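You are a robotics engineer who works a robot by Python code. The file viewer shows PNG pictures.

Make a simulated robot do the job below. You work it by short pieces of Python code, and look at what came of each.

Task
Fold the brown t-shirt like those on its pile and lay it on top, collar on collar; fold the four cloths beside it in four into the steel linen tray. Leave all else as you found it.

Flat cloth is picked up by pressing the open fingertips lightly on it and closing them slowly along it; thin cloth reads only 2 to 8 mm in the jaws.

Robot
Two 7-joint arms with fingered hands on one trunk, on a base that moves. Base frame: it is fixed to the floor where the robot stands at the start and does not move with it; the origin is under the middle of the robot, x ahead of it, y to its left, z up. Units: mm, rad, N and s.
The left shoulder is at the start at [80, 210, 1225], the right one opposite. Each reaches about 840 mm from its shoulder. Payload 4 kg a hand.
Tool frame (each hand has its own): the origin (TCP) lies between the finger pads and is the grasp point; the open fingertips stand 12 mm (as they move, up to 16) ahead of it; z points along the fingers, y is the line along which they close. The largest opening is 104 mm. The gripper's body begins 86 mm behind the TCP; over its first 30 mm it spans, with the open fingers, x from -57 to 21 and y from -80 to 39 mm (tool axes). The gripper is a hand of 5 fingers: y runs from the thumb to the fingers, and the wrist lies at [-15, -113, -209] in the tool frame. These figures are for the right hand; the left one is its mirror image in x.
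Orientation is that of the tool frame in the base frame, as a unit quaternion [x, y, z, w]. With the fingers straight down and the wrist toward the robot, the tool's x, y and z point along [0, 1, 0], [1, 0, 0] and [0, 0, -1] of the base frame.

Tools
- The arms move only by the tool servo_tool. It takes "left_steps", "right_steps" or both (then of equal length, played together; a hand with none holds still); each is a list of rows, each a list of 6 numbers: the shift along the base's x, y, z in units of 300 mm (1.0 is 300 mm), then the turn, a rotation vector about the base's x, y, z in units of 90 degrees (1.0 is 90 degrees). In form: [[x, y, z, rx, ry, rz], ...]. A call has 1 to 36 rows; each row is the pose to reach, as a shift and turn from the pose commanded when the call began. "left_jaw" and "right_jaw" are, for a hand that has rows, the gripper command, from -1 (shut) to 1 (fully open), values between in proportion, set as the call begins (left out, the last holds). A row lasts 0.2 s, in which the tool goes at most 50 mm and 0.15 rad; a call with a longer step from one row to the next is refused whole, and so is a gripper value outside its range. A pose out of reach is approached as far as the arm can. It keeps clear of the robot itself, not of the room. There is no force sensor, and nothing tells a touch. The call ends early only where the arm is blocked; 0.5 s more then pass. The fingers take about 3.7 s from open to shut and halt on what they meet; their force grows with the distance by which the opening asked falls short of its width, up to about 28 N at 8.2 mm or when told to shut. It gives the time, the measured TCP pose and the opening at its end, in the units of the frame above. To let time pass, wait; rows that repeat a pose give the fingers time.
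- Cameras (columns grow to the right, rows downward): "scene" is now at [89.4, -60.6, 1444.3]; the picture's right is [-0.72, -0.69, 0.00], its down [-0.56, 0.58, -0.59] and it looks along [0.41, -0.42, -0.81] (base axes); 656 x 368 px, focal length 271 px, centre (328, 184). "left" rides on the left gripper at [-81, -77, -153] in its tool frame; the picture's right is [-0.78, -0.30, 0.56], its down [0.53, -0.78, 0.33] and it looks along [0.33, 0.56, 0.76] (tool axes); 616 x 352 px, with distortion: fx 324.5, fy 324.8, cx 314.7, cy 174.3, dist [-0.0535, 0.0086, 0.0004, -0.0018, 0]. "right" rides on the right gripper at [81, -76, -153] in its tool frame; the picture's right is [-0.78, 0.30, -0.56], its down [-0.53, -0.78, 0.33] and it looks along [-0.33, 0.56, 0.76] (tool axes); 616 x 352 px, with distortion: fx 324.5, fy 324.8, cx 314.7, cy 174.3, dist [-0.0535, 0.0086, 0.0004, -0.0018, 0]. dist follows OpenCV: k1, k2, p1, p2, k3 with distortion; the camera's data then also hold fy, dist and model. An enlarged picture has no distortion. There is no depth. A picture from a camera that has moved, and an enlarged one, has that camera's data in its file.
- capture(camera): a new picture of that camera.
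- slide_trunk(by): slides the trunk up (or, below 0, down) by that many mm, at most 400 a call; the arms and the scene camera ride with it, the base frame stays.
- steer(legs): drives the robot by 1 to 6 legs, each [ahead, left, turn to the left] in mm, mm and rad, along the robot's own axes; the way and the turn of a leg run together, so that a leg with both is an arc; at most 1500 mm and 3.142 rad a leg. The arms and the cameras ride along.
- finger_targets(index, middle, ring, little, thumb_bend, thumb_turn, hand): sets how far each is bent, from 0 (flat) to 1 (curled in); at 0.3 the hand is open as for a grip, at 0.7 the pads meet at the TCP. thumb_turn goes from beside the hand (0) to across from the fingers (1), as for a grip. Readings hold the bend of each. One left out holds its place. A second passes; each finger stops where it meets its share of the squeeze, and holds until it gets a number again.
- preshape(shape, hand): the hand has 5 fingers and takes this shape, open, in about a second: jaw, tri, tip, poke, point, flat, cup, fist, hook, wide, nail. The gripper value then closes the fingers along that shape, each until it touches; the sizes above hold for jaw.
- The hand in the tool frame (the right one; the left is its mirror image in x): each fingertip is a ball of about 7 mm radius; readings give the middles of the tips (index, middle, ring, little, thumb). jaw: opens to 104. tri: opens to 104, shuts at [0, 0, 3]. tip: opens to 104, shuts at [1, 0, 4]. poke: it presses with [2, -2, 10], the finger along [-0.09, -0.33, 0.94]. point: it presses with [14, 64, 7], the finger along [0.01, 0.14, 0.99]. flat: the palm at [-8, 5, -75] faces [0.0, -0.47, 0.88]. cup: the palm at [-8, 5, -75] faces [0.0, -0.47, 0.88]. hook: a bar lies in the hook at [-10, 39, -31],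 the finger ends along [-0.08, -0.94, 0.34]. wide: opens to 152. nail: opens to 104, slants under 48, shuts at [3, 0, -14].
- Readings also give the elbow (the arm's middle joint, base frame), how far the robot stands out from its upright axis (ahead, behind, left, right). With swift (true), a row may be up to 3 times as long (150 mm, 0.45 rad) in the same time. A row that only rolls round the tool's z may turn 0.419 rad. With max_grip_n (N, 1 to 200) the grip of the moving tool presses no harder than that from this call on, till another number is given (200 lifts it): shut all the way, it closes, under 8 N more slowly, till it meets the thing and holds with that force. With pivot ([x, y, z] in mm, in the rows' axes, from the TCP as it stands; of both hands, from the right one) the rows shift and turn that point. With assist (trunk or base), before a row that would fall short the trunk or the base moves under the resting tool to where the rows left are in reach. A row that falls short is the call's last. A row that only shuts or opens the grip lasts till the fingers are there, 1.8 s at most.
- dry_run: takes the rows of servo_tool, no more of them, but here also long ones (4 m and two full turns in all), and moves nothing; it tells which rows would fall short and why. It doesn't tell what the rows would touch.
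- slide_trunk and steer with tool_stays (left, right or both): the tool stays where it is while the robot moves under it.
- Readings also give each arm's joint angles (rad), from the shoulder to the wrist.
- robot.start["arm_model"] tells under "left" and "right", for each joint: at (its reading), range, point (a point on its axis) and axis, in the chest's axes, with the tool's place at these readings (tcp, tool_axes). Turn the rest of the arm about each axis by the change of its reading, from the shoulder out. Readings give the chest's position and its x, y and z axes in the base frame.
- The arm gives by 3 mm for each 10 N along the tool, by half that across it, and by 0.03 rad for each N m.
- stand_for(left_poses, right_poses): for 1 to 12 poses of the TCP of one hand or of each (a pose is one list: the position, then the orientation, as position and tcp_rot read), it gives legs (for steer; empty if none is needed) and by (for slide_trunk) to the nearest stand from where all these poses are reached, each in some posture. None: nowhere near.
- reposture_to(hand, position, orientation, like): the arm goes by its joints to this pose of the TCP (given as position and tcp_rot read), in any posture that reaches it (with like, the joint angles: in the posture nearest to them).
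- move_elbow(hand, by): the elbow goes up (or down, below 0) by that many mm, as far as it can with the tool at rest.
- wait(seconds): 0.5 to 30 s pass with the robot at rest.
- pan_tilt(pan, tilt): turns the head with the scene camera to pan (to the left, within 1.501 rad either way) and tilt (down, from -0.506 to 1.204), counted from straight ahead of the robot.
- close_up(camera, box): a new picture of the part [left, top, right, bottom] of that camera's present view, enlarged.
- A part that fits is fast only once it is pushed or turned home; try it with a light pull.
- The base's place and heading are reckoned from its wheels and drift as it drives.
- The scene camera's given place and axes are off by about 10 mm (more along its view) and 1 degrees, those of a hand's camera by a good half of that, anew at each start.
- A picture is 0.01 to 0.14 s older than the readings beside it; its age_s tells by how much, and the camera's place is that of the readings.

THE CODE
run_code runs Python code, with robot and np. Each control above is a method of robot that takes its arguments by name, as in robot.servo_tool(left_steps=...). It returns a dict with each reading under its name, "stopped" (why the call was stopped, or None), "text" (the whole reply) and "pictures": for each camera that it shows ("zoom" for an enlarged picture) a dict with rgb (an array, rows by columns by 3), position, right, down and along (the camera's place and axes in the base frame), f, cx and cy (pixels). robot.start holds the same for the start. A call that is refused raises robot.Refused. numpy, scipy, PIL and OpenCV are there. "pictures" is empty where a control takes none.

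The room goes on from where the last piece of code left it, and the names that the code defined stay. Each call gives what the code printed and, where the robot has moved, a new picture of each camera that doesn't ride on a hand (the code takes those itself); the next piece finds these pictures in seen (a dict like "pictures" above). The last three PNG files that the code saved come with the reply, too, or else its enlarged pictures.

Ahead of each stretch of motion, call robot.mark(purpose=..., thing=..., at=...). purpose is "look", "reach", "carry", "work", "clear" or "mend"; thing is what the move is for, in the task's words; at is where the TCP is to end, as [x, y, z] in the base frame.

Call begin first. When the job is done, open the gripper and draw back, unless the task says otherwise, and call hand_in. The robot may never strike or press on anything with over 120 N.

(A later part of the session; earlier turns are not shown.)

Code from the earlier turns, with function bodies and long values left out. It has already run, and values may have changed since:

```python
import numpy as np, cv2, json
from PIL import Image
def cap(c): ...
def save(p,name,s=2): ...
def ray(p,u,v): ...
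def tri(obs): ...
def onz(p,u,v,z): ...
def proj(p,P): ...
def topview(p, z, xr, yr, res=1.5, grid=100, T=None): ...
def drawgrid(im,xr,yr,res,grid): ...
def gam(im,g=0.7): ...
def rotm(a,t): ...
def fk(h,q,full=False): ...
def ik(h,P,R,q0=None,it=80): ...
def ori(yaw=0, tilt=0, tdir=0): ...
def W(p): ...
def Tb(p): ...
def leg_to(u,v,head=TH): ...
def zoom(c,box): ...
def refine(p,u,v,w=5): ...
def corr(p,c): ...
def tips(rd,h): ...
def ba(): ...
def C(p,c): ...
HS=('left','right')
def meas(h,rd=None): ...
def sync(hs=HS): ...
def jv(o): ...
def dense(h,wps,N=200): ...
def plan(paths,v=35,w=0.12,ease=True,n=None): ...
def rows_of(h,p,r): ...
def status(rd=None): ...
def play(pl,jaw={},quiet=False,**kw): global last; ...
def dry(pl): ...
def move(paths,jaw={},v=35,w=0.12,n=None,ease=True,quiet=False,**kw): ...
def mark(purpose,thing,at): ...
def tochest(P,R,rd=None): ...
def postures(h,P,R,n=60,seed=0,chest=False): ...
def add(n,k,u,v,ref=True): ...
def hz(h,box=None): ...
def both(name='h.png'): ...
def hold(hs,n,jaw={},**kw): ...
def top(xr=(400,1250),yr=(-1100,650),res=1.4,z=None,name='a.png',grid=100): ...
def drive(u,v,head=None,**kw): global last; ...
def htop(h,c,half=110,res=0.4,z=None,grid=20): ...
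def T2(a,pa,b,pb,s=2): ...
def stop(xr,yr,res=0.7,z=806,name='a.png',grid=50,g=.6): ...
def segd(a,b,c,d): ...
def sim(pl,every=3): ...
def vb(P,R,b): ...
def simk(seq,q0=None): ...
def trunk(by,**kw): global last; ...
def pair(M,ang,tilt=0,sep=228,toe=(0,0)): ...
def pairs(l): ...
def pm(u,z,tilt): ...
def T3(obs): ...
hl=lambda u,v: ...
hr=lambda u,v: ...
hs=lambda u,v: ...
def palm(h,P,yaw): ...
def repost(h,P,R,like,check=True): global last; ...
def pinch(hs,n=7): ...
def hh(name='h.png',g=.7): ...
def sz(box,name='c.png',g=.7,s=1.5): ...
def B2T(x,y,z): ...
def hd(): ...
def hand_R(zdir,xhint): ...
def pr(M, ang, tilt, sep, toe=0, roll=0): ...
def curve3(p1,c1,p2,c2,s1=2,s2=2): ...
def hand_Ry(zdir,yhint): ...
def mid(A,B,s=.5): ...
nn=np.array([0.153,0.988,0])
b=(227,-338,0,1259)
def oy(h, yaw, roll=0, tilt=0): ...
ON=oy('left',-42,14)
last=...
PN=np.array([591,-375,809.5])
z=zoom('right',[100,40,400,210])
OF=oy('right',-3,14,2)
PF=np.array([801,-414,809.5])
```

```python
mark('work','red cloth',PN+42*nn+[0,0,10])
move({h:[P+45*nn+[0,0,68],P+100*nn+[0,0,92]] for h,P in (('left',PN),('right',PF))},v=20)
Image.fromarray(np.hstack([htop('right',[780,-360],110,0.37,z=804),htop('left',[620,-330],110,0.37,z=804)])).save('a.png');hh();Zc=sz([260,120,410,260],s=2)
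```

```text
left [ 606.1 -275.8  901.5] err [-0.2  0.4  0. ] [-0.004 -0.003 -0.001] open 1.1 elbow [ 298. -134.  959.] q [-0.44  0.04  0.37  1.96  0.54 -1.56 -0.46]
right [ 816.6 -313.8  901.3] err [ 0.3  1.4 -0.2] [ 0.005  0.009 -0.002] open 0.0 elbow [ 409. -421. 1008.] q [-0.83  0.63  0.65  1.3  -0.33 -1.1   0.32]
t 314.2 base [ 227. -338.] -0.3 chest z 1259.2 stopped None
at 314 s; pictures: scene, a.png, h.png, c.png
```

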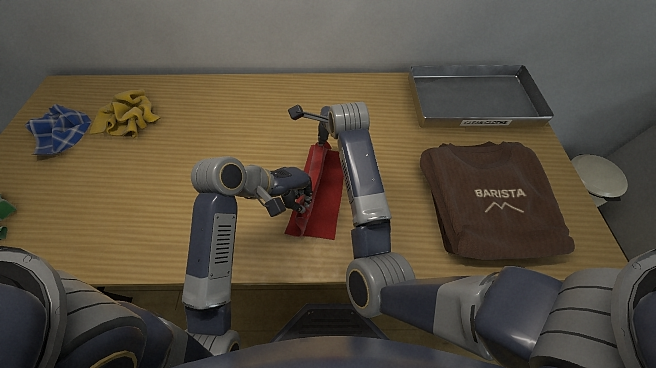

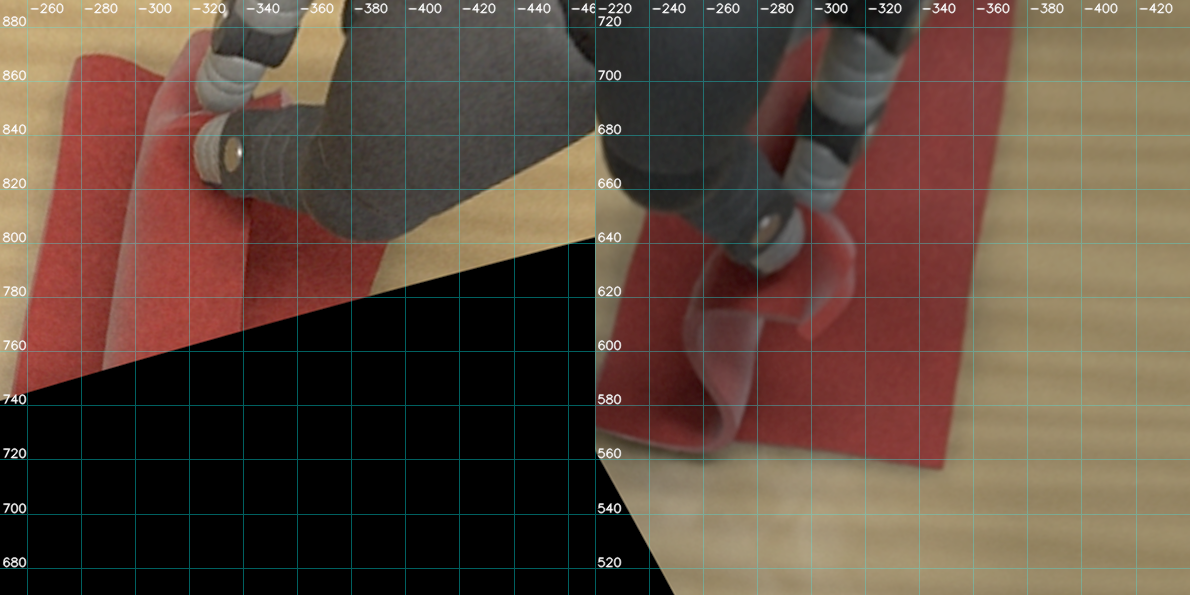

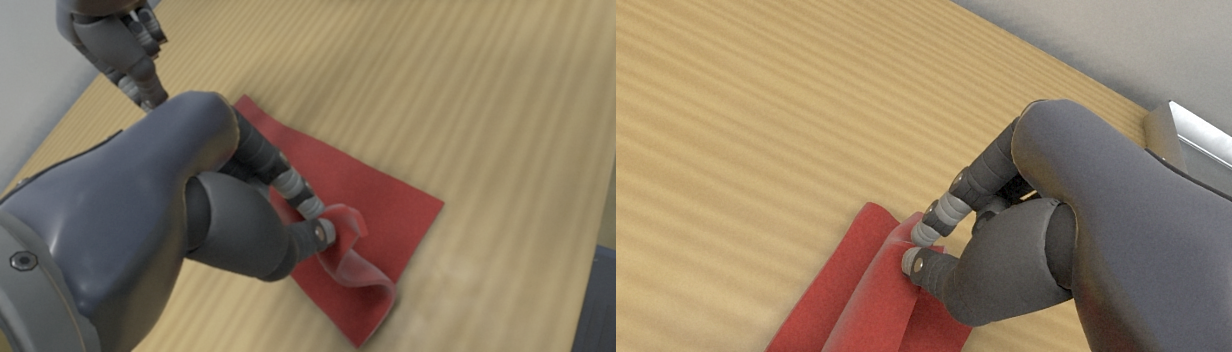

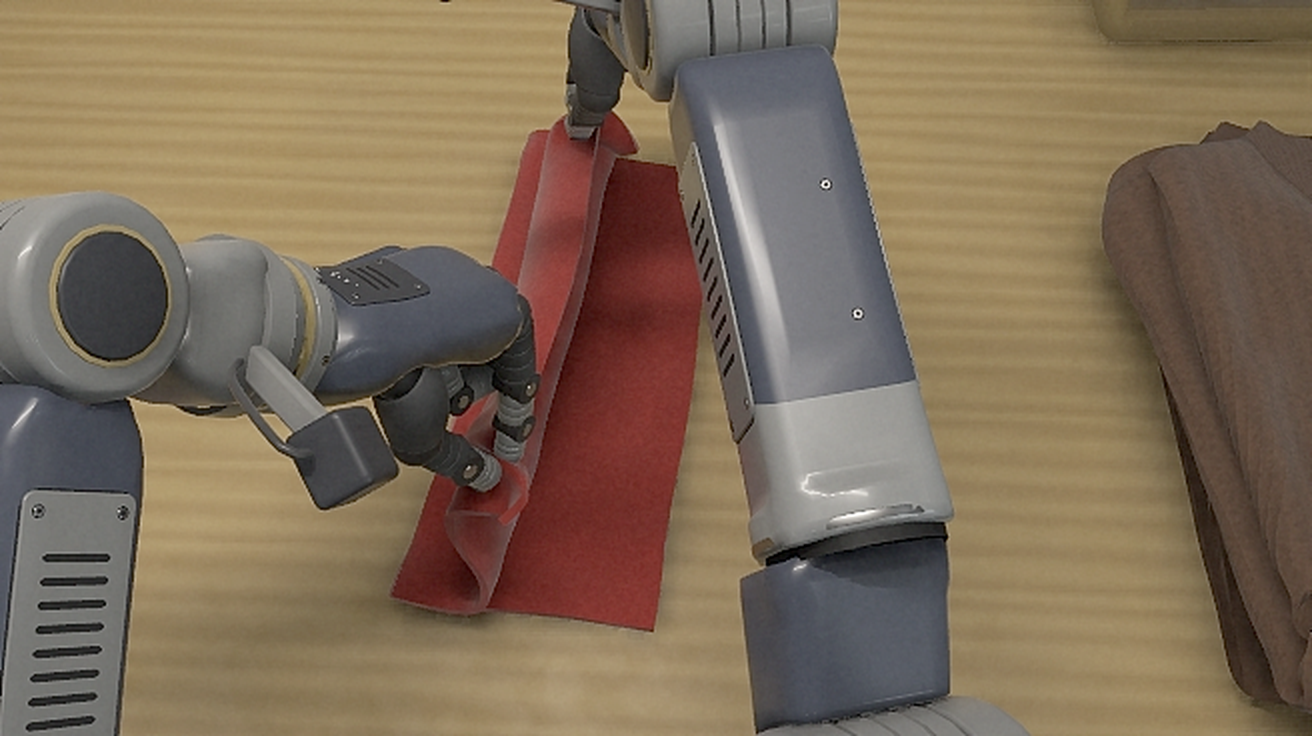

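```python
seq=[(135,135),(195,132),(240,88)]
pl=plan({h:[P+o*nn+[0,0,z_] for o,z_ in seq] for h,P in (('left',PN),('right',PF))},v=24)
r=dry(pl);sim(pl,4)
if 'every row is in reach' in r['text']:
    play(pl);hh();Zc=sz([230,110,400,260],s=2)
```

```text
9 rows: every row is in reach
left fingertips at the last pose, as now bent (base frame): [[525.0, -379.0, 894.0], [544.0, -360.0, 953.0], [559.0, -351.0, 955.0], [570.0, -344.0, 957.0], [518.0, -365.0, 896.0]]
right fingertips at the last pose, as now bent (base frame): [[703.0, -485.0, 895.0], [690.0, -507.0, 952.0], [680.0, -523.0, 955.0], [672.0, -533.0, 957.0], [688.0, -480.0, 894.0]]
0  l [ 607. -272.  913.] e0/0.00 elb[  79.  203. -301.] q4 1.97 q6 -1.62 | r [ 817. -311.  913.] e0/0.00 elb[ 183.  -76. -248.] q4 1.31 q6 -1.12 | gap 75 4 1
4  l [ 619. -196.  943.] e0/0.00 elb[ 121.  191. -297.] q4 1.97 q6 -1.89 | r [ 829. -235.  943.] e0/0.00 elb[ 204.  -41. -215.] q4 1.11 q6 -1.11 | gap 75 2 4
8  l [ 628. -138.  898.] e0/0.00 elb[ 123.  195. -297.] q4 1.80 q6 -1.86 | r [ 838. -177.  898.] e0/0.00 elb[ 218.  -30. -197.] q4 0.78 q6 -0.92 | gap 75 2 4
left [ 627.6 -137.3  898. ] err [-0.1  0.6  0.5] [-0.001 -0.001  0.   ] open 1.1 elbow [ 352. -148.  962.] q [-0.14  0.21  0.61  1.8   0.59 -1.87 -0.91]
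right [ 837.7 -175.3  896.9] err [-0.   1.6 -0.6] [ 0.006  0.007 -0.003] open 0.0 elbow [ 448. -374. 1061.] q [-0.86  0.91  0.51  0.78 -0.6  -0.93  0.7 ]
t 317.1 base [ 227. -338.] -0.3 chest z 1259.1 stopped None
at 317 s; pictures: scene, h.png, c.png
```

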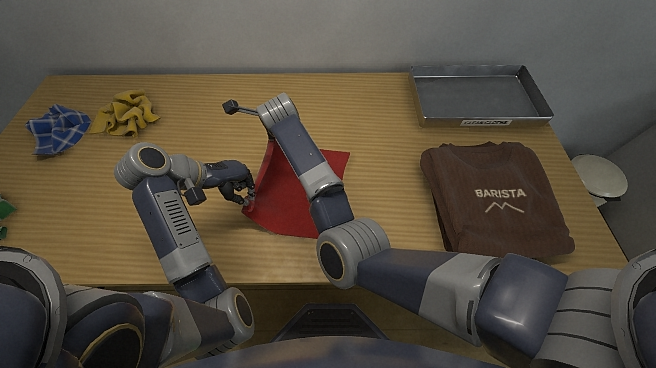

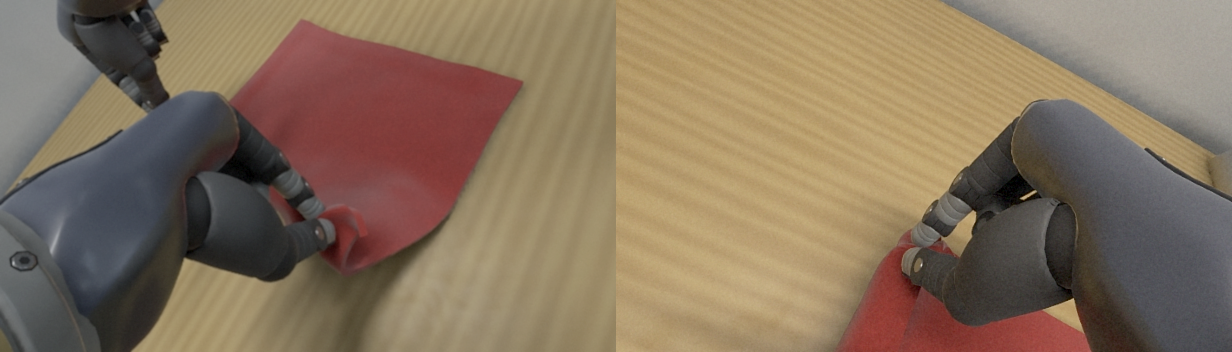

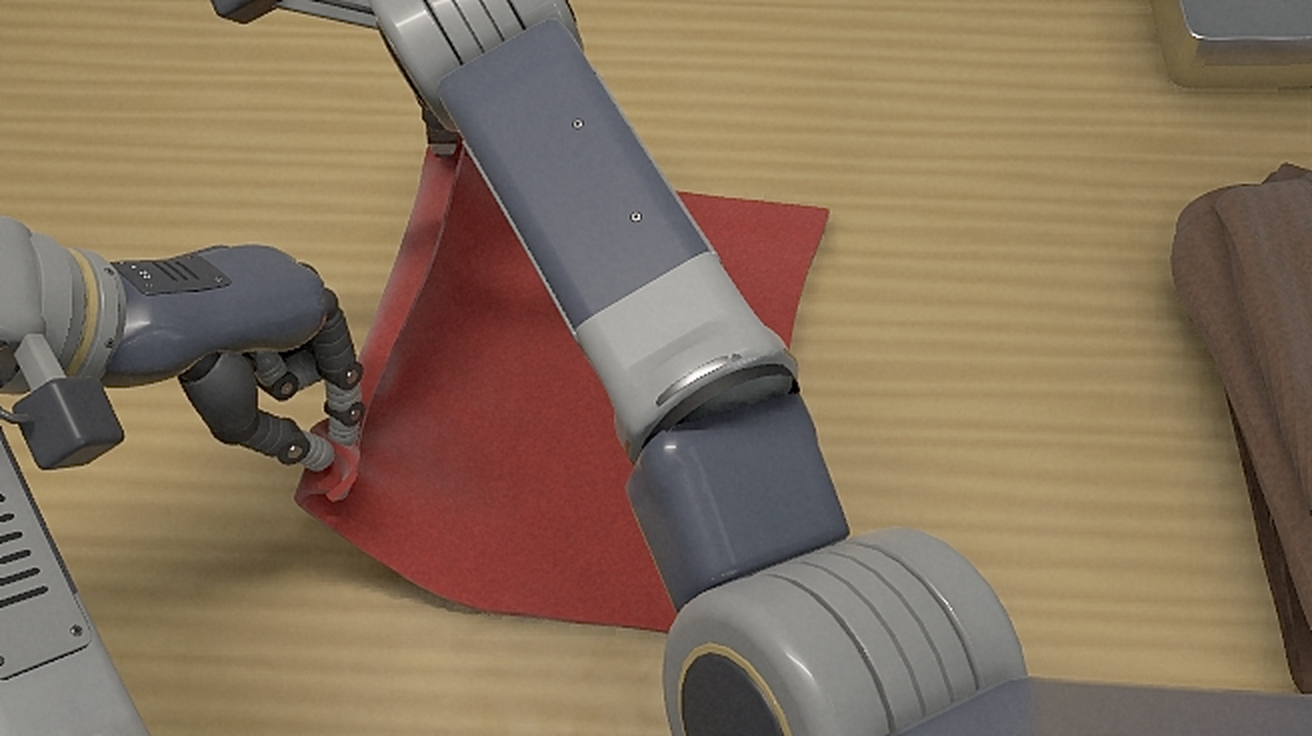

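```python
Lf=C(cap('left'),'left')
cF=Tb(onz(Lf,303,20,804));cN=Tb(onz(Lf,523,82,804));print(cF.round(0),cN.round(0),Tb(onz(Zc,829/2,210/2,804)).round(0))
```

```text
[ 835. -399.  804.] [ 552. -341.  804.] [ 839. -402.  804.]
at 317 s; pictures: none, as the robot has not moved
```

```python
TL=np.array([590,-333,809.5]);TR=np.array([801,-379,809.5]);n2=np.array([0.19,0.98,0])
seq=[(182,70),(128,88),(65,72),(20,38),(0,10)]
pl=plan({h:[P+o*n2+[0,0,z_] for o,z_ in seq] for h,P in (('left',TL),('right',TR))},v=24)
r=dry(pl)
if 'every row is in reach' in r['text']:
    mark('work','red cloth',TL+[0,0,10]);play(pl);both('a.png');hh();Zc=sz([260,120,410,260],s=2)
```

```text
12 rows: every row is in reach
left fingertips at the last pose, as now bent (base frame): [[414.0, -544.0, 816.0], [433.0, -525.0, 875.0], [448.0, -516.0, 877.0], [459.0, -509.0, 879.0], [407.0, -530.0, 818.0]]
right fingertips at the last pose, as now bent (base frame): [[591.0, -657.0, 818.0], [577.0, -679.0, 874.0], [567.0, -694.0, 877.0], [559.0, -705.0, 879.0], [575.0, -652.0, 816.0]]
left [ 589.9 -333.   820.7] err [-0.1  0.   1.2] [ 0.    -0.002  0.001] open 1.1 elbow [ 269. -112.  962.] q [-0.56 -0.08  0.22  1.78  0.48 -1.18 -0.38]
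right [ 801.  -377.8  820. ] err [-0.   1.2  0.5] [ 0.008  0.007 -0.002] open 0.0 elbow [ 380. -467.  980.] q [-0.74  0.43  0.66  1.28 -0.14 -0.92  0.21]
t 319.9 base [ 227. -338.] -0.3 chest z 1259.2 stopped None
at 320 s; pictures: scene, a.png, h.png, c.png
```

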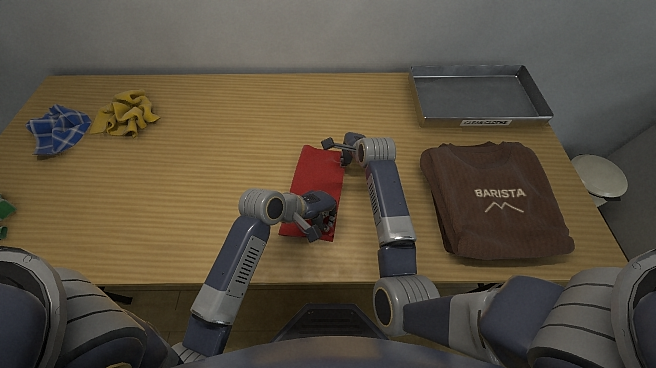

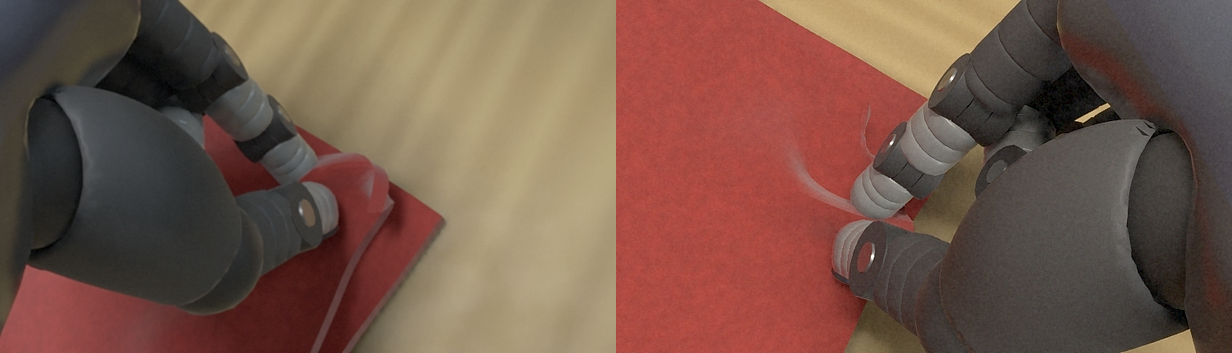

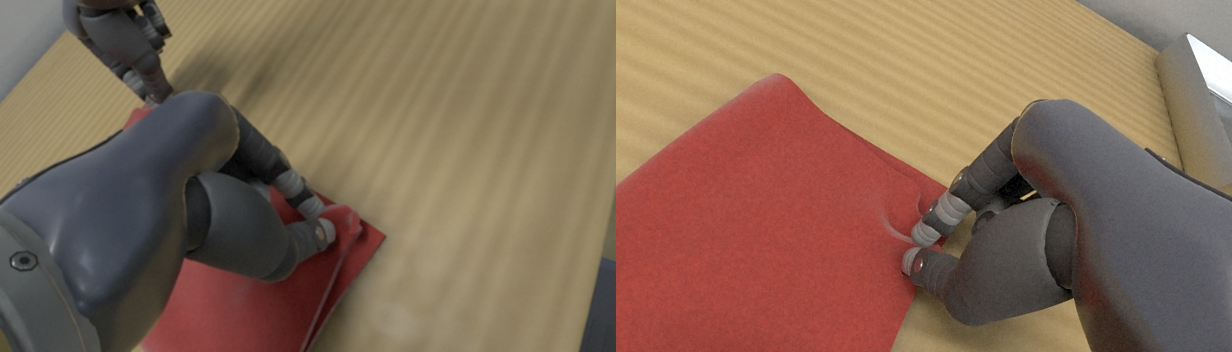

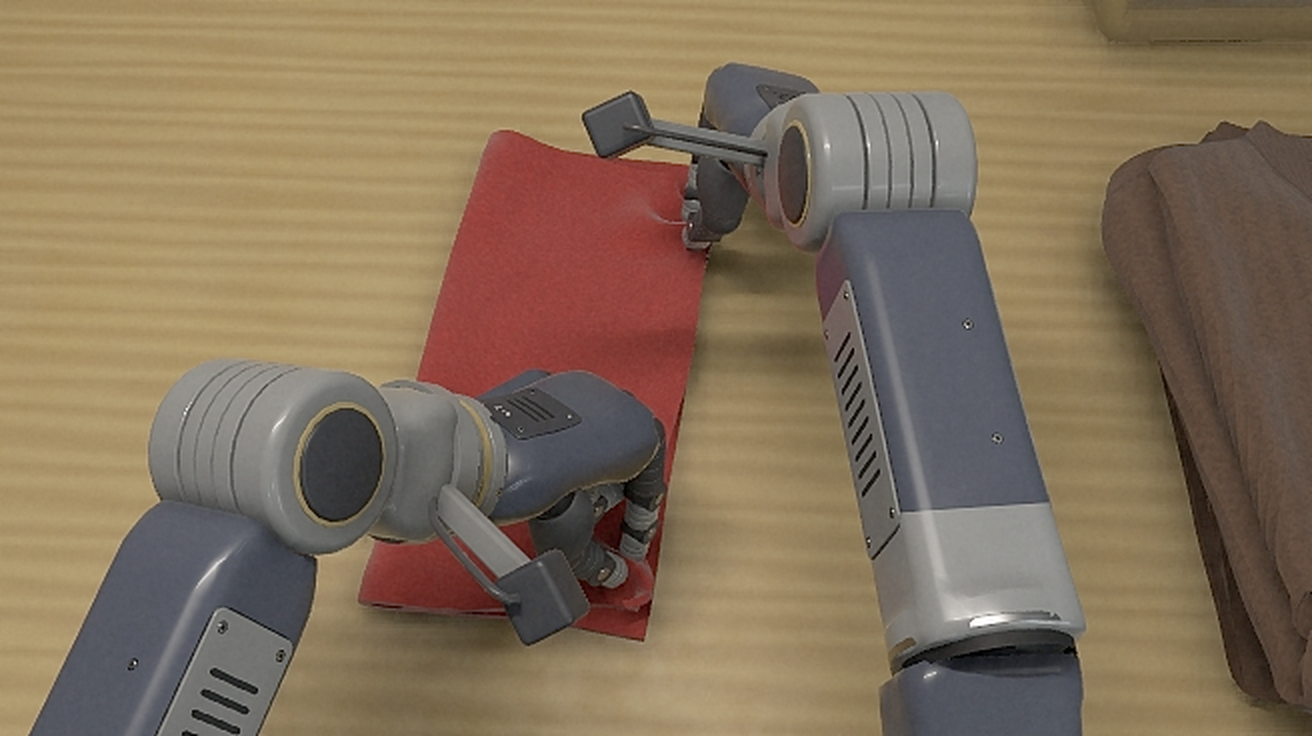

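```python
def pr2(M,ang,tilt,sep,toe=10,roll=18):
    d=np.array([-np.sin(np.radians(ang)),np.cos(np.radians(ang)),0]);M=np.array(M,float);o={}
    for h,s in (('left',1),('right',-1)):
        o[h]=(M+s*d*sep/2,rotm(d,-np.radians(tilt))@oy(h,ang-s*toe,roll))
    return o
print(pr2([0,0,0],0,30,110,0,0)['left'][1].round(2),ori(0,30,0).round(2))
hov=pr2([703,-297,870],-11,0,130)
pl=plan({'left':[TL+[0,0,40],(np.array([650,-250,875.]),mid(ON,hov['left'][1],.7)),hov['left']],'right':[TR+[0,0,40],(np.array([750,-385,875.]),mid(OF,hov['right'][1],.7)),hov['right']]},v=28)
r=dry(pl);sim(pl,2)
simk([(b,pr2([703,-297,870],-11,0,130)),(b,pr2([703,-297,812],-11,0,104))])
```

```text
[[ 0.    0.87  0.5 ]
 [ 1.    0.    0.  ]
 [ 0.    0.5  -0.87]] [[ 0.    0.87  0.5 ]
 [ 1.    0.    0.  ]
 [ 0.    0.5  -0.87]]
9 rows: every row is in reach
left fingertips at the last pose, as now bent (base frame): [[571.0, -500.0, 867.0], [585.0, -473.0, 923.0], [595.0, -459.0, 924.0], [603.0, -448.0, 926.0], [559.0, -489.0, 869.0]]
right fingertips at the last pose, as now bent (base frame): [[496.0, -597.0, 869.0], [483.0, -623.0, 923.0], [474.0, -640.0, 925.0], [467.0, -651.0, 926.0], [481.0, -592.0, 867.0]]
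0  l [ 590. -333.  833.] e0/0.00 elb[  44.  227. -298.] q4 1.80 q6 -1.23 | r [ 801. -379.  833.] e0/0.00 elb[ 153. -124. -278.] q4 1.31 q6 -0.95 | gap 69 4 1
2  l [ 598. -319.  861.] e0/0.00 elb[  47.  223. -299.] q4 1.89 q6 -1.31 | r [ 795. -380.  861.] e0/0.00 elb[ 154. -122. -277.] q4 1.41 q6 -1.06 | gap 77 2 4
4  l [ 635. -263.  874.] e0/0.00 elb[  64.  209. -300.] q4 1.86 q6 -1.40 | r [ 763. -384.  874.] e0/0.00 elb[ 132. -137. -286.] q4 1.56 q6 -1.14 | gap 88 2 4
6  l [ 680. -239.  874.] e0/0.00 elb[ 100.  194. -299.] q4 1.74 q6 -1.41 | r [ 723. -377.  874.] e0/0.00 elb[ 101. -162. -296.] q4 1.69 q6 -1.16 | gap 70 4 4
8  l [ 715. -233.  870.] e0/0.00 elb[ 128.  185. -295.] q4 1.63 q6 -1.38 | r [ 691. -361.  870.] e0/0.00 elb[  80. -186. -299.] q4 1.76 q6 -1.15 | gap 50 4 4
(227, -338, 0, 1259)  l [ 488.  105. -389.] e0/0.00 elb[ 129.  185. -295.] q4 1.62 q6 -1.37 | r [ 464.  -23. -389.] e0/0.00 elb[  80. -186. -299.] q4 1.76 q6 -1.15 | gap 39 4 4
(227, -338, 0, 1259)  l [ 486.   92. -447.] e0/0.00 elb[ 111.  190. -298.] q4 1.48 q6 -1.18 | r [ 466.  -10. -447.] e0/0.00 elb[  74. -194. -300.] q4 1.59 q6 -0.95 | gap 24 4 4
at 320 s; pictures: scene
```

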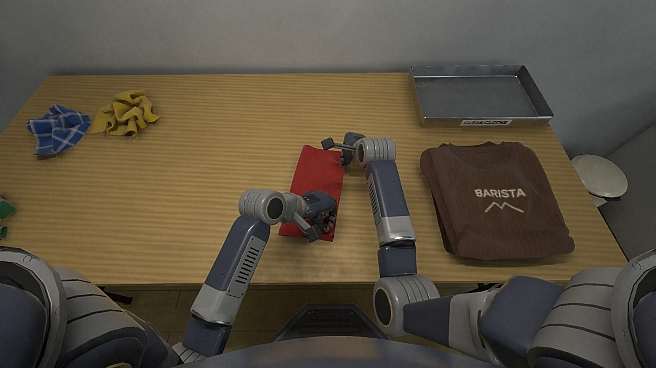

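```python
mark('clear','red cloth',TL+[0,0,40]);hold(HS,4,{'left':40,'right':40},quiet=True)
mark('reach','red cloth',hov['left'][0]);play(pl)
p=stop((500,950),(-480,-120),0.55)
Image.fromarray(np.hstack([htop('left',[720,-300],180,0.6,z=807),htop('right',[720,-300],180,0.6,z=807)])).save('c.png');hh()
```

```text
left [ 715.6 -232.8  870.2] err [0.2 0.4 0.2] [-0.001  0.001 -0.004] open 37.0 elbow [ 356. -158.  964.] q [-0.35  0.24  0.47  1.63  0.43 -1.39 -0.37]
right [ 691.  -360.2  870. ] err [0.4 0.7 0. ] [ 0.     0.005 -0.002] open 40.5 elbow [ 308. -526.  959.] q [-0.99  0.12  0.64  1.77 -0.05 -1.16  0.45]
t 324.8 base [ 227. -338.] -0.3 chest z 1258.9 stopped None
at 325 s; pictures: scene, a.png, c.png, h.png
```

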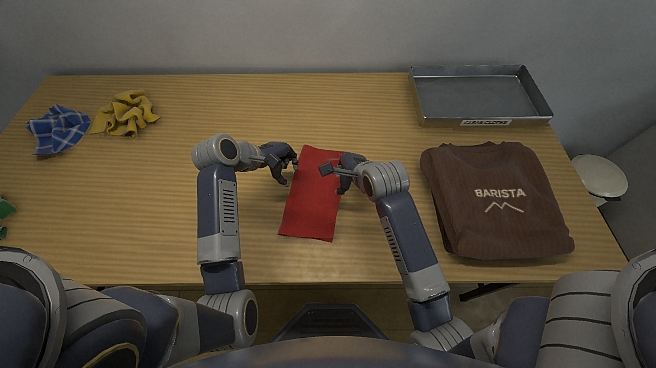

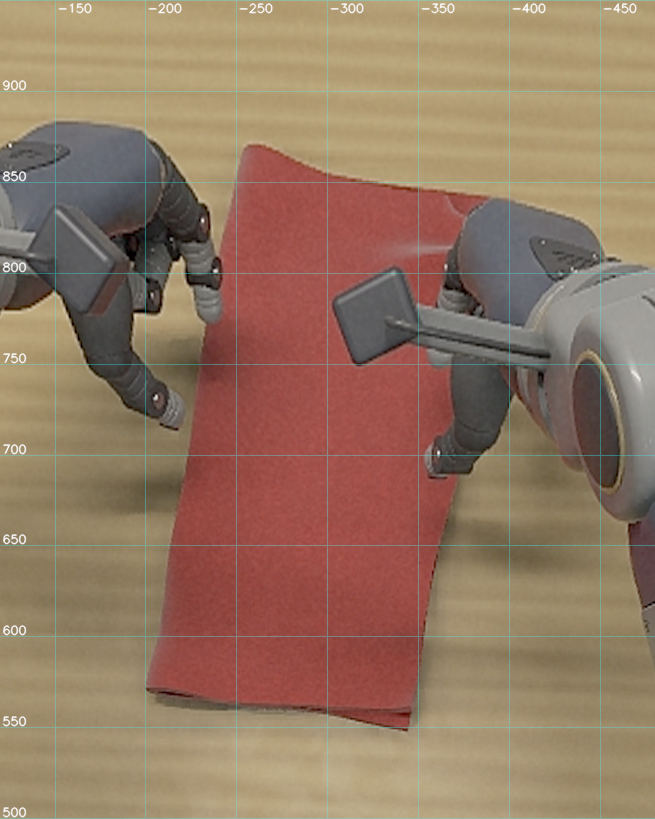

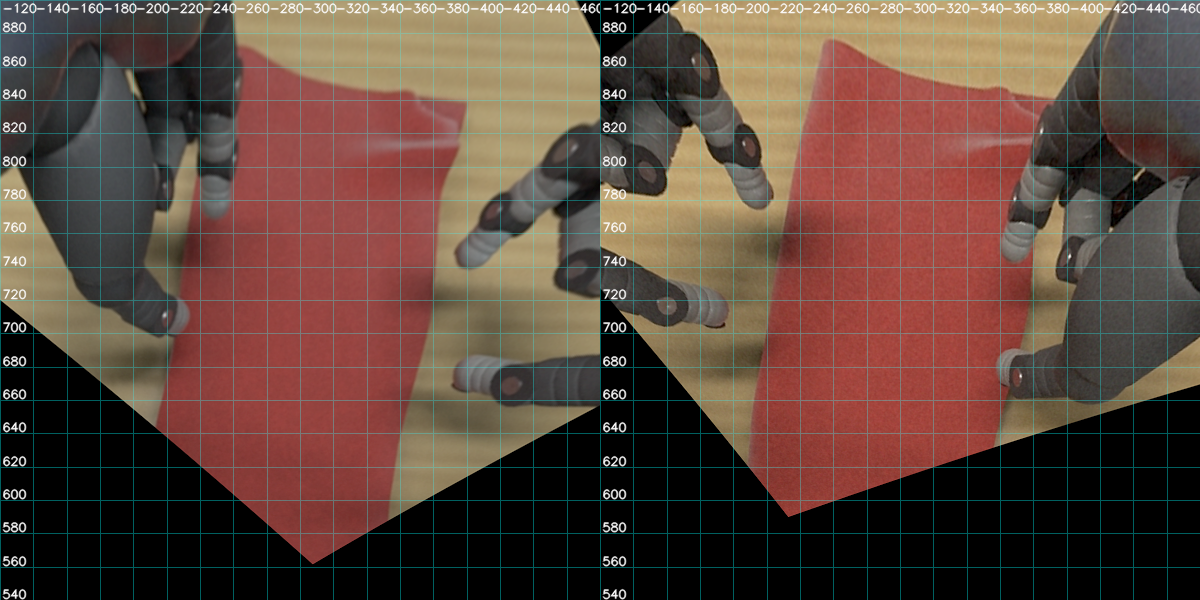

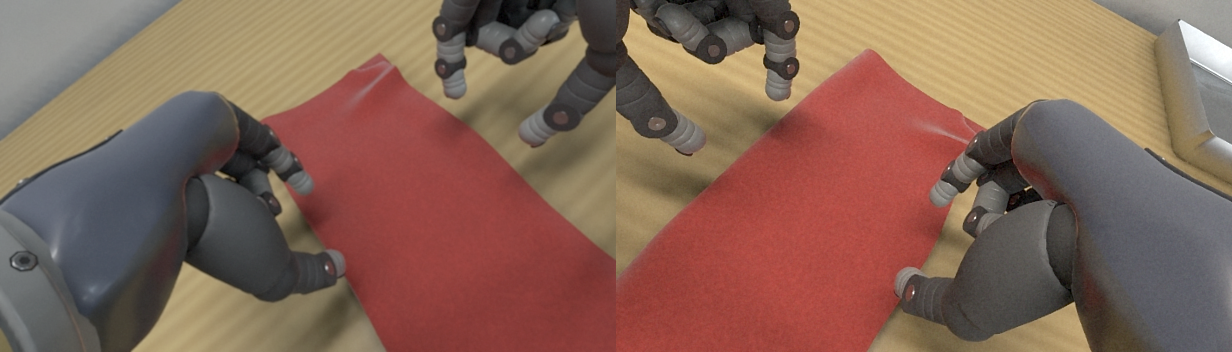

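```python
M=np.array([706,-301,813.]);ang=-10.5
move(pairs([pr2(M+[0,0,18],ang,1,104),pr2(M,ang,1,104)]),v=14)
for h in HS: print(Tb(tips(last,h)).round(1)[[0,4]].tolist())
pinch(HS,9)
mark('work','red cloth',M+[0,52,50])
move(pairs([pr2(M+[0,0,50],ang,1,106)]),v=14)
both('a.png');hh();Zc=sz([240,110,400,260],s=2)
```

```text
left [ 715.9 -249.5  816.4] err [0.4 0.4 3.4] [-0.006 -0.001 -0.003] open 40.0 elbow [ 337. -152.  961.] q [-0.39  0.18  0.45  1.5   0.47 -1.17 -0.4 ]
right [ 696.9 -351.7  816.6] err [0.4 0.5 3.6] [ 0.004  0.003 -0.003] open 41.2 elbow [ 302. -535.  959.] q [-0.99  0.09  0.62  1.6  -0.05 -0.95  0.49]
t 326.3 base [ 227. -338.] -0.3 chest z 1259.2 stopped None
[[740.4, -259.9, 813.1], [689.5, -240.8, 813.4]]
[[724.2, -351.0, 813.0], [669.8, -349.5, 813.4]]
left tips [-0.4, 5.6, 4.0] [8.3, -2.5, -53.2] [-3.2, -12.5, 2.6]
right tips [1.9, 2.5, 3.3] [-7.4, -4.0, -53.6] [-0.3, -13.1, 3.2]
left [ 716.  -249.   863.1] err [ 0.4 -0.1  0.1] [-0.006 -0.001 -0.003] open 0.0 elbow [ 347. -156.  962.] q [-0.38  0.22  0.44  1.63  0.43 -1.31 -0.33]
right [ 696.5 -351.7  863. ] err [0.2 1.4 0. ] [ 0.002  0.005 -0.006] open 0.0 elbow [ 310. -526.  959.] q [-0.97  0.13  0.61  1.73 -0.06 -1.11  0.47]
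t 330.1 base [ 227. -338.] -0.3 chest z 1258.9 stopped None
at 330 s; pictures: scene, a.png, h.png, c.png
```

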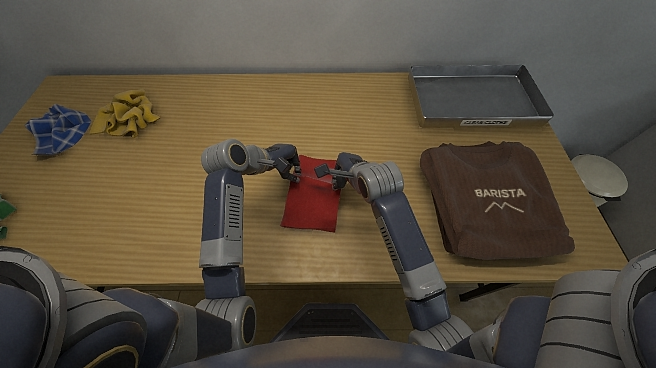

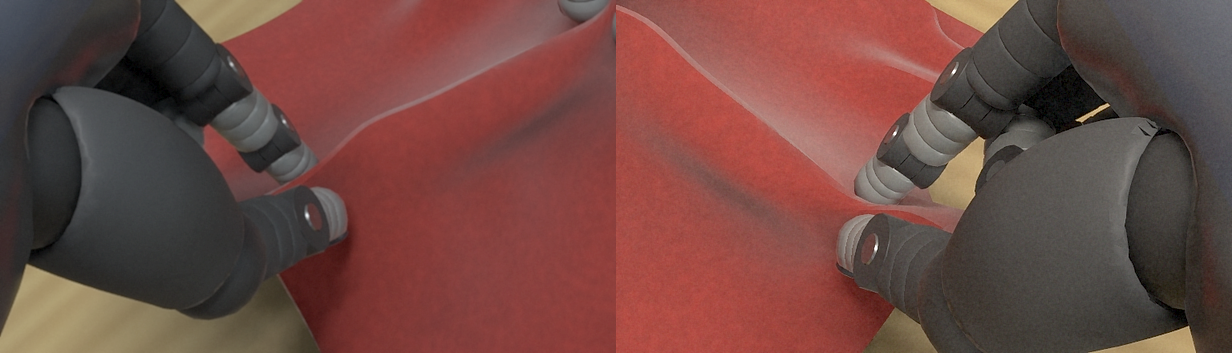

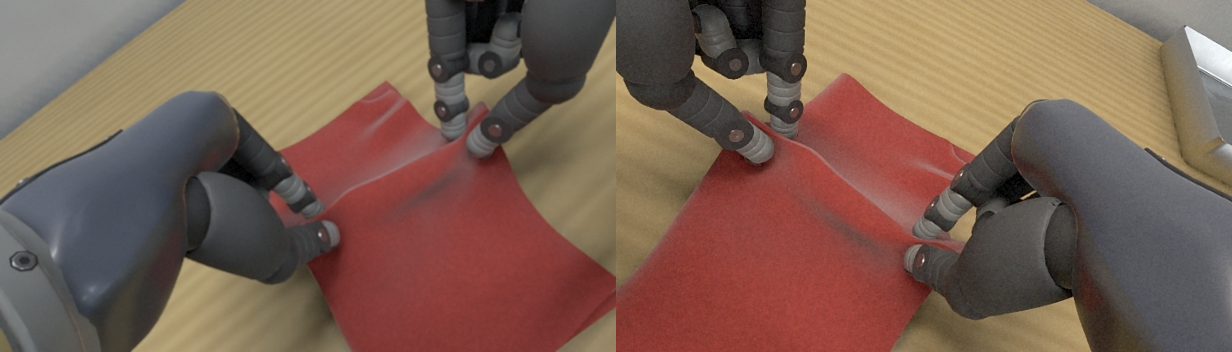

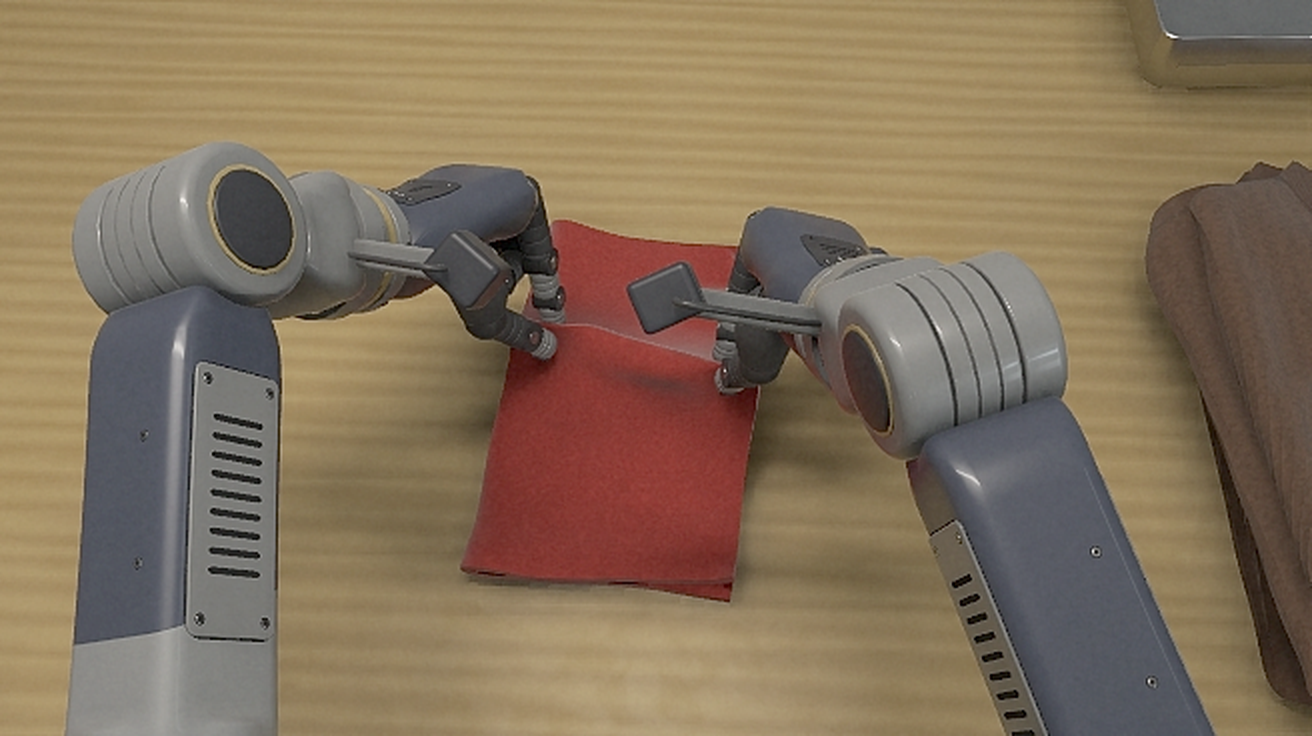

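```python
pl=plan(pairs([pr2([712,-305,920],-9,5,107),pr2([730,-320,985],-4,18,108)]),v=22)
r=dry(pl)
if 'every row is in reach' in r['text']:
    play(pl);hh();Zc=sz([250,80,400,210],s=2)
```

```text
7 rows: every row is in reach
left fingertips at the last pose, as now bent (base frame): [[576.0, -537.0, 982.0], [571.0, -501.0, 1036.0], [580.0, -486.0, 1038.0], [586.0, -474.0, 1039.0], [561.0, -529.0, 980.0]]
right fingertips at the last pose, as now bent (base frame): [[527.0, -625.0, 982.0], [499.0, -643.0, 1036.0], [491.0, -660.0, 1038.0], [485.0, -672.0, 1039.0], [510.0, -622.0, 978.0]]
left [ 734.  -266.6  984.8] err [ 0.2 -0.5 -0.2] [ 0.001 -0.001 -0.003] open 0.0 elbow [ 345. -157.  961.] q [-0.44  0.21  0.39  1.95  0.33 -1.24 -0.13]
right [ 726.9 -372.6  985.3] err [0.6 1.3 0.3] [-0.001  0.004 -0.001] open 0.0 elbow [ 328. -503.  962.] q [-0.92  0.22  0.65  1.97 -0.01 -1.17  0.15]
t 332.0 base [ 227. -338.] -0.3 chest z 1258.5 stopped None
at 332 s; pictures: scene, h.png, c.png
```

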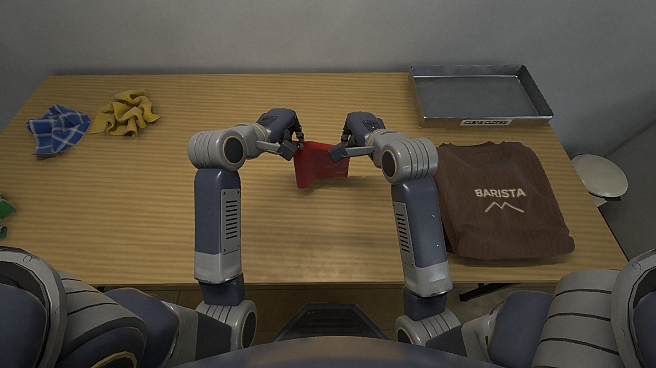

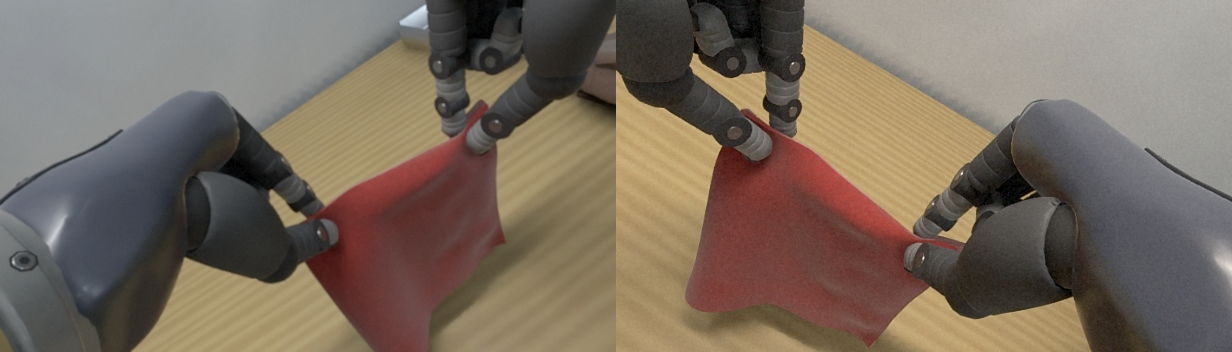

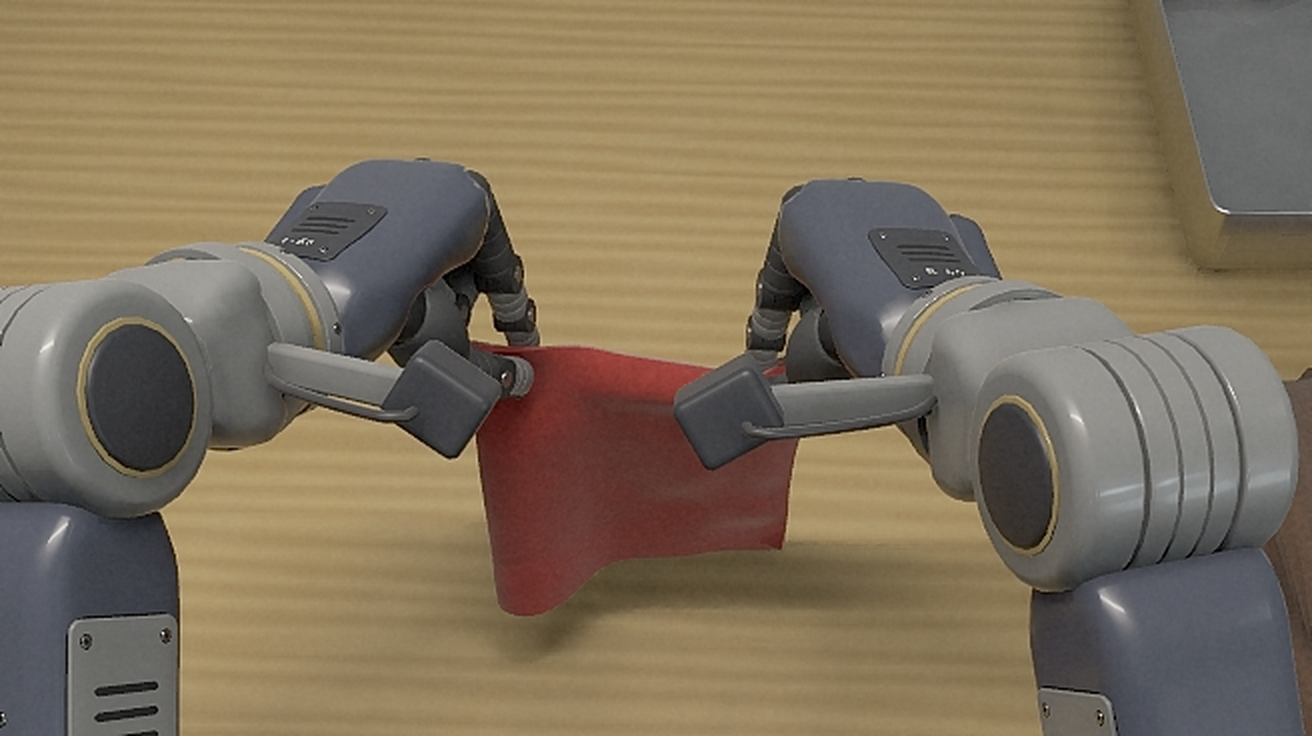

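```python
def laypath(v,dz=0,u0=1132,ang=0,sep=108,**k):
    f=np.array([np.cos(np.radians(ang)),np.sin(np.radians(ang)),0]);o=np.array([u0,v,dz])
    return [pr2(o+f*du+[0,0,z_],ang,t,sep,**k) for du,z_,t in [(-90,1035,45),(0,975,52),(-8,945,52),(-45,908,46),(-90,870,38),(-130,842,30)]]
for bb,v,ang in [((275,-740,0,1190),-740,0),((275,-740,0,1170),-740,0),((275,-800,0,1170),-915,0),((275,-800,-10,1170),-915,-4)]:
    print(bb,v)
    simk([(bb,pr2([820,bb[1],1070],0,28,108))]+[(bb,d) for d in laypath(v,ang=ang)])
```

```text
(275, -740, 0, 1190) -740
(275, -740, 0, 1190)  l [ 545.   54. -120.] e0/0.00 elb[ 218.  135. -255.] q4 1.98 q6 -1.46 | r [ 545.  -54. -120.] e0/0.00 elb[ 209.  -88. -242.] q4 1.98 q6 -1.47 | gap 28 4 4
(275, -740, 0, 1190)  l [ 767.   54. -155.] e0/0.00 elb[ 285.  149. -209.] q4 1.08 q6 -0.61 | r [ 767.  -54. -155.] e0/0.00 elb[ 283. -112. -197.] q4 1.08 q6 -0.66 | gap 28 4 4
(275, -740, 0, 1190)  l [ 857.   54. -215.] e0/0.00 elb[ 346.  165. -128.] q4 0.18 q6 -0.33 | r [ 857.  -54. -215.] e0/0.00 elb[ 347. -155. -123.] q4 0.18 q6 -0.36 | gap 28 4 4
(275, -740, 0, 1190)  l [ 849.   54. -245.] e0/0.00 elb[ 342.  164. -135.] q4 0.14 q6 -0.37 | r [ 849.  -54. -245.] e0/0.00 elb[ 343. -156. -131.] q4 0.14 q6 -0.39 | gap 28 4 4
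(275, -740, 0, 1190)  l [ 812.   54. -282.] e0/0.00 elb[ 305.  171. -193.] q4 0.49 q6 -0.28 | r [ 812.  -54. -282.] e0/0.00 elb[ 305. -147. -187.] q4 0.49 q6 -0.35 | gap 28 4 4
(275, -740, 0, 1190)  l [ 767.   54. -320.] e0/0.00 elb[ 271.  178. -229.] q4 0.74 q6 -0.34 | r [ 767.  -54. -320.] e0/0.00 elb[ 269. -144. -222.] q4 0.74 q6 -0.41 | gap 28 4 4
(275, -740, 0, 1190)  l [ 727.   54. -348.] e0/0.00 elb[ 245.  172. -247.] q4 0.90 q6 -0.49 | r [ 727.  -54. -348.] e0/0.00 elb[ 245. -137. -239.] q4 0.90 q6 -0.54 | gap 28 4 4
(275, -740, 0, 1170) -740
(275, -740, 0, 1170)  l [ 545.   54. -100.] e0/0.00 elb[ 234.  129. -243.] q4 1.98 q6 -1.53 | r [ 545.  -54. -100.] e0/0.00 elb[ 224.  -80. -229.] q4 1.98 q6 -1.53 | gap 28 4 4
(275, -740, 0, 1170)  l [ 767.   54. -135.] e0/0.00 elb[ 291.  146. -202.] q4 1.10 q6 -0.65 | r [ 767.  -54. -135.] e0/0.00 elb[ 289. -109. -189.] q4 1.10 q6 -0.70 | gap 28 4 4
(275, -740, 0, 1170)  l [ 857.   54. -195.] e0/0.00 elb[ 344.  165. -134.] q4 0.28 q6 -0.30 | r [ 857.  -54. -195.] e0/0.00 elb[ 344. -151. -128.] q4 0.28 q6 -0.34 | gap 28 4 4
(275, -740, 0, 1170)  l [ 849.   54. -225.] e0/0.00 elb[ 337.  162. -144.] q4 0.27 q6 -0.33 | r [ 849.  -54. -225.] e0/0.00 elb[ 338. -149. -138.] q4 0.27 q6 -0.37 | gap 28 4 4
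(275, -740, 0, 1170)  l [ 812.   54. -262.] e0/0.00 elb[ 304.  175. -195.] q4 0.56 q6 -0.28 | r [ 812.  -54. -262.] e0/0.00 elb[ 304. -146. -188.] q4 0.57 q6 -0.35 | gap 28 4 4
(275, -740, 0, 1170)  l [ 767.   54. -300.] e0/0.00 elb[ 271.  172. -227.] q4 0.80 q6 -0.39 | r [ 767.  -54. -300.] e0/0.00 elb[ 270. -138. -220.] q4 0.80 q6 -0.46 | gap 28 4 4
(275, -740, 0, 1170)  l [ 727.   54. -328.] e0/0.00 elb[ 247.  167. -245.] q4 0.95 q6 -0.55 | r [ 727.  -54. -328.] e0/0.00 elb[ 246. -131. -236.] q4 0.95 q6 -0.60 | gap 28 4 4
(275, -800, 0, 1170) -915
(275, -800, 0, 1170)  l [ 545.   54. -100.] e0/0.00 elb[ 234.  129. -243.] q4 1.98 q6 -1.53 | r [ 545.  -54. -100.] e0/0.00 elb[ 224.  -80. -229.] q4 1.98 q6 -1.53 | gap 28 4 4
(275, -800, 0, 1170)  l [ 767.  -61. -135.] e0/0.00 elb[ 291.  104. -183.] q4 0.94 q6 -0.49 | r [ 767. -169. -135.] e0/0.00 elb[ 309. -148. -182.] q4 1.10 q6 -0.89 | gap 28 4 4
(275, -800, 0, 1170)  l [ 857.  -61. -195.] e12/0.00 elb[356. 146. -95.] q4 0.06 q6 0.19 | r [ 857. -169. -195.] e0/0.00 elb[ 353. -196. -121.] q4 0.28 q6 -0.56 | gap 28 4 4
(275, -800, 0, 1170)  l [ 849.  -61. -225.] e13/0.01 elb[ 351.  147. -109.] q4 0.06 q6 0.24 | r [ 849. -169. -225.] e0/0.00 elb[ 347. -196. -132.] q4 0.27 q6 -0.58 | gap 28 4 4
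(275, -800, 0, 1170)  l [ 812.  -61. -262.] e10/0.00 elb[ 332.  156. -151.] q4 0.28 q6 0.09 | r [ 812. -169. -262.] e0/0.00 elb[ 318. -175. -177.] q4 0.57 q6 -0.63 | gap 28 4 4
(275, -800, 0, 1170)  l [ 767.  -61. -300.] e0/0.00 elb[ 278.  108. -199.] q4 0.60 q6 -0.20 | r [ 767. -169. -300.] e0/0.00 elb[ 287. -164. -211.] q4 0.80 q6 -0.71 | gap 28 4 4
(275, -800, 0, 1170)  l [ 727.  -61. -328.] e0/0.00 elb[ 250.   93. -217.] q4 0.77 q6 -0.40 | r [ 727. -169. -328.] e0/0.00 elb[ 265. -159. -230.] q4 0.95 q6 -0.81 | gap 28 4 4
(275, -800, -10, 1170) -915
(275, -800, -10, 1170)  l [ 527.  148. -100.] e0/0.00 elb[ 233.  151. -250.] q4 2.12 q6 -1.62 | r [ 546.   41. -100.] e0/0.00 elb[ 217.  -60. -221.] q4 1.83 q6 -1.45 | gap 27 4 4
(275, -800, -10, 1170)  l [ 769.   80. -135.] e0/0.00 elb[ 287.  146. -206.] q4 1.14 q6 -0.63 | r [ 780.  -28. -135.] e0/0.00 elb[ 305. -112. -172.] q4 0.95 q6 -0.71 | gap 28 4 4
(275, -800, -10, 1170)  l [ 858.   89. -195.] e0/0.00 elb[ 336.  188. -153.] q4 0.40 q6 -0.17 | r [ 870.  -18. -195.] e13/0.01 elb[ 358. -154.  -95.] q4 0.06 q6 -0.39 | gap 28 4 4
(275, -800, -10, 1170)  l [ 850.   88. -225.] e0/0.00 elb[ 328.  177. -164.] q4 0.39 q6 -0.22 | r [ 862.  -19. -225.] e14/0.01 elb[ 353. -154. -109.] q4 0.06 q6 -0.41 | gap 28 4 4
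(275, -800, -10, 1170)  l [ 814.   85. -262.] e0/0.00 elb[ 299.  204. -204.] q4 0.64 q6 -0.14 | r [ 825.  -23. -262.] e11/0.01 elb[ 332. -146. -148.] q4 0.28 q6 -0.42 | gap 28 4 4
(275, -800, -10, 1170)  l [ 769.   80. -300.] e0/0.00 elb[ 264.  173. -233.] q4 0.85 q6 -0.35 | r [ 780.  -28. -300.] e0/0.00 elb[ 294. -143. -198.] q4 0.61 q6 -0.48 | gap 28 4 4
(275, -800, -10, 1170)  l [ 729.   76. -328.] e0/0.00 elb[ 240.  164. -249.] q4 1.00 q6 -0.52 | r [ 740.  -32. -328.] e0/0.00 elb[ 269. -140. -221.] q4 0.80 q6 -0.61 | gap 28 4 4
at 332 s; pictures: none, as the robot has not moved
```

```python
mark('carry','red cloth',[1005,-680,842])
move(pairs([pr2([790,-338,1085],0,28,108)]),v=30,quiet=True)
drive(272,-735,0)
trunk(1185-last['chest position'][2],tool_stays='both')
p=stop((880,1260),(-1100,-580),0.6,z=850)
hh();Zc=sz([200,30,460,200],s=2)
```

```text
left [ 833.7 -673.1 1084.7] err [ 0.9 -0.3  0.1] [-0.     0.002 -0.002] open 0.0 elbow [ 456. -582.  985.] q [-0.48  0.48  0.37  1.92  0.15 -1.27 -0.08]
right [ 833.6 -779.9 1084.4] err [ 0.1  0.9 -0.7] [ 0.005  0.009 -0.001] open 0.0 elbow [ 450. -839.  994.] q [-0.7   0.55  0.62  1.91  0.09 -1.28 -0.18]
t 336.7 base [ 269. -730.] -0.7 chest z 1258.8 stopped None
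left [ 833.3 -672.9 1085.1] err [ 0.5 -0.1  0.5] [-0.     0.002 -0.002] open 0.0 elbow [ 513. -605.  947.] q [-0.45  0.72  0.33  1.93  0.08 -1.51 -0.06]
right [ 834.1 -778.9 1084.9] err [ 0.6  1.9 -0.2] [ 0.003  0.008 -0.003] open 0.0 elbow [ 503. -810.  961.] q [-0.64  0.78  0.55  1.92 -0.02 -1.51 -0.18]
t 338.3 base [ 269. -730.] -0.7 chest z 1184.8 stopped None
at 339 s; pictures: scene, a.png, h.png, c.png
```

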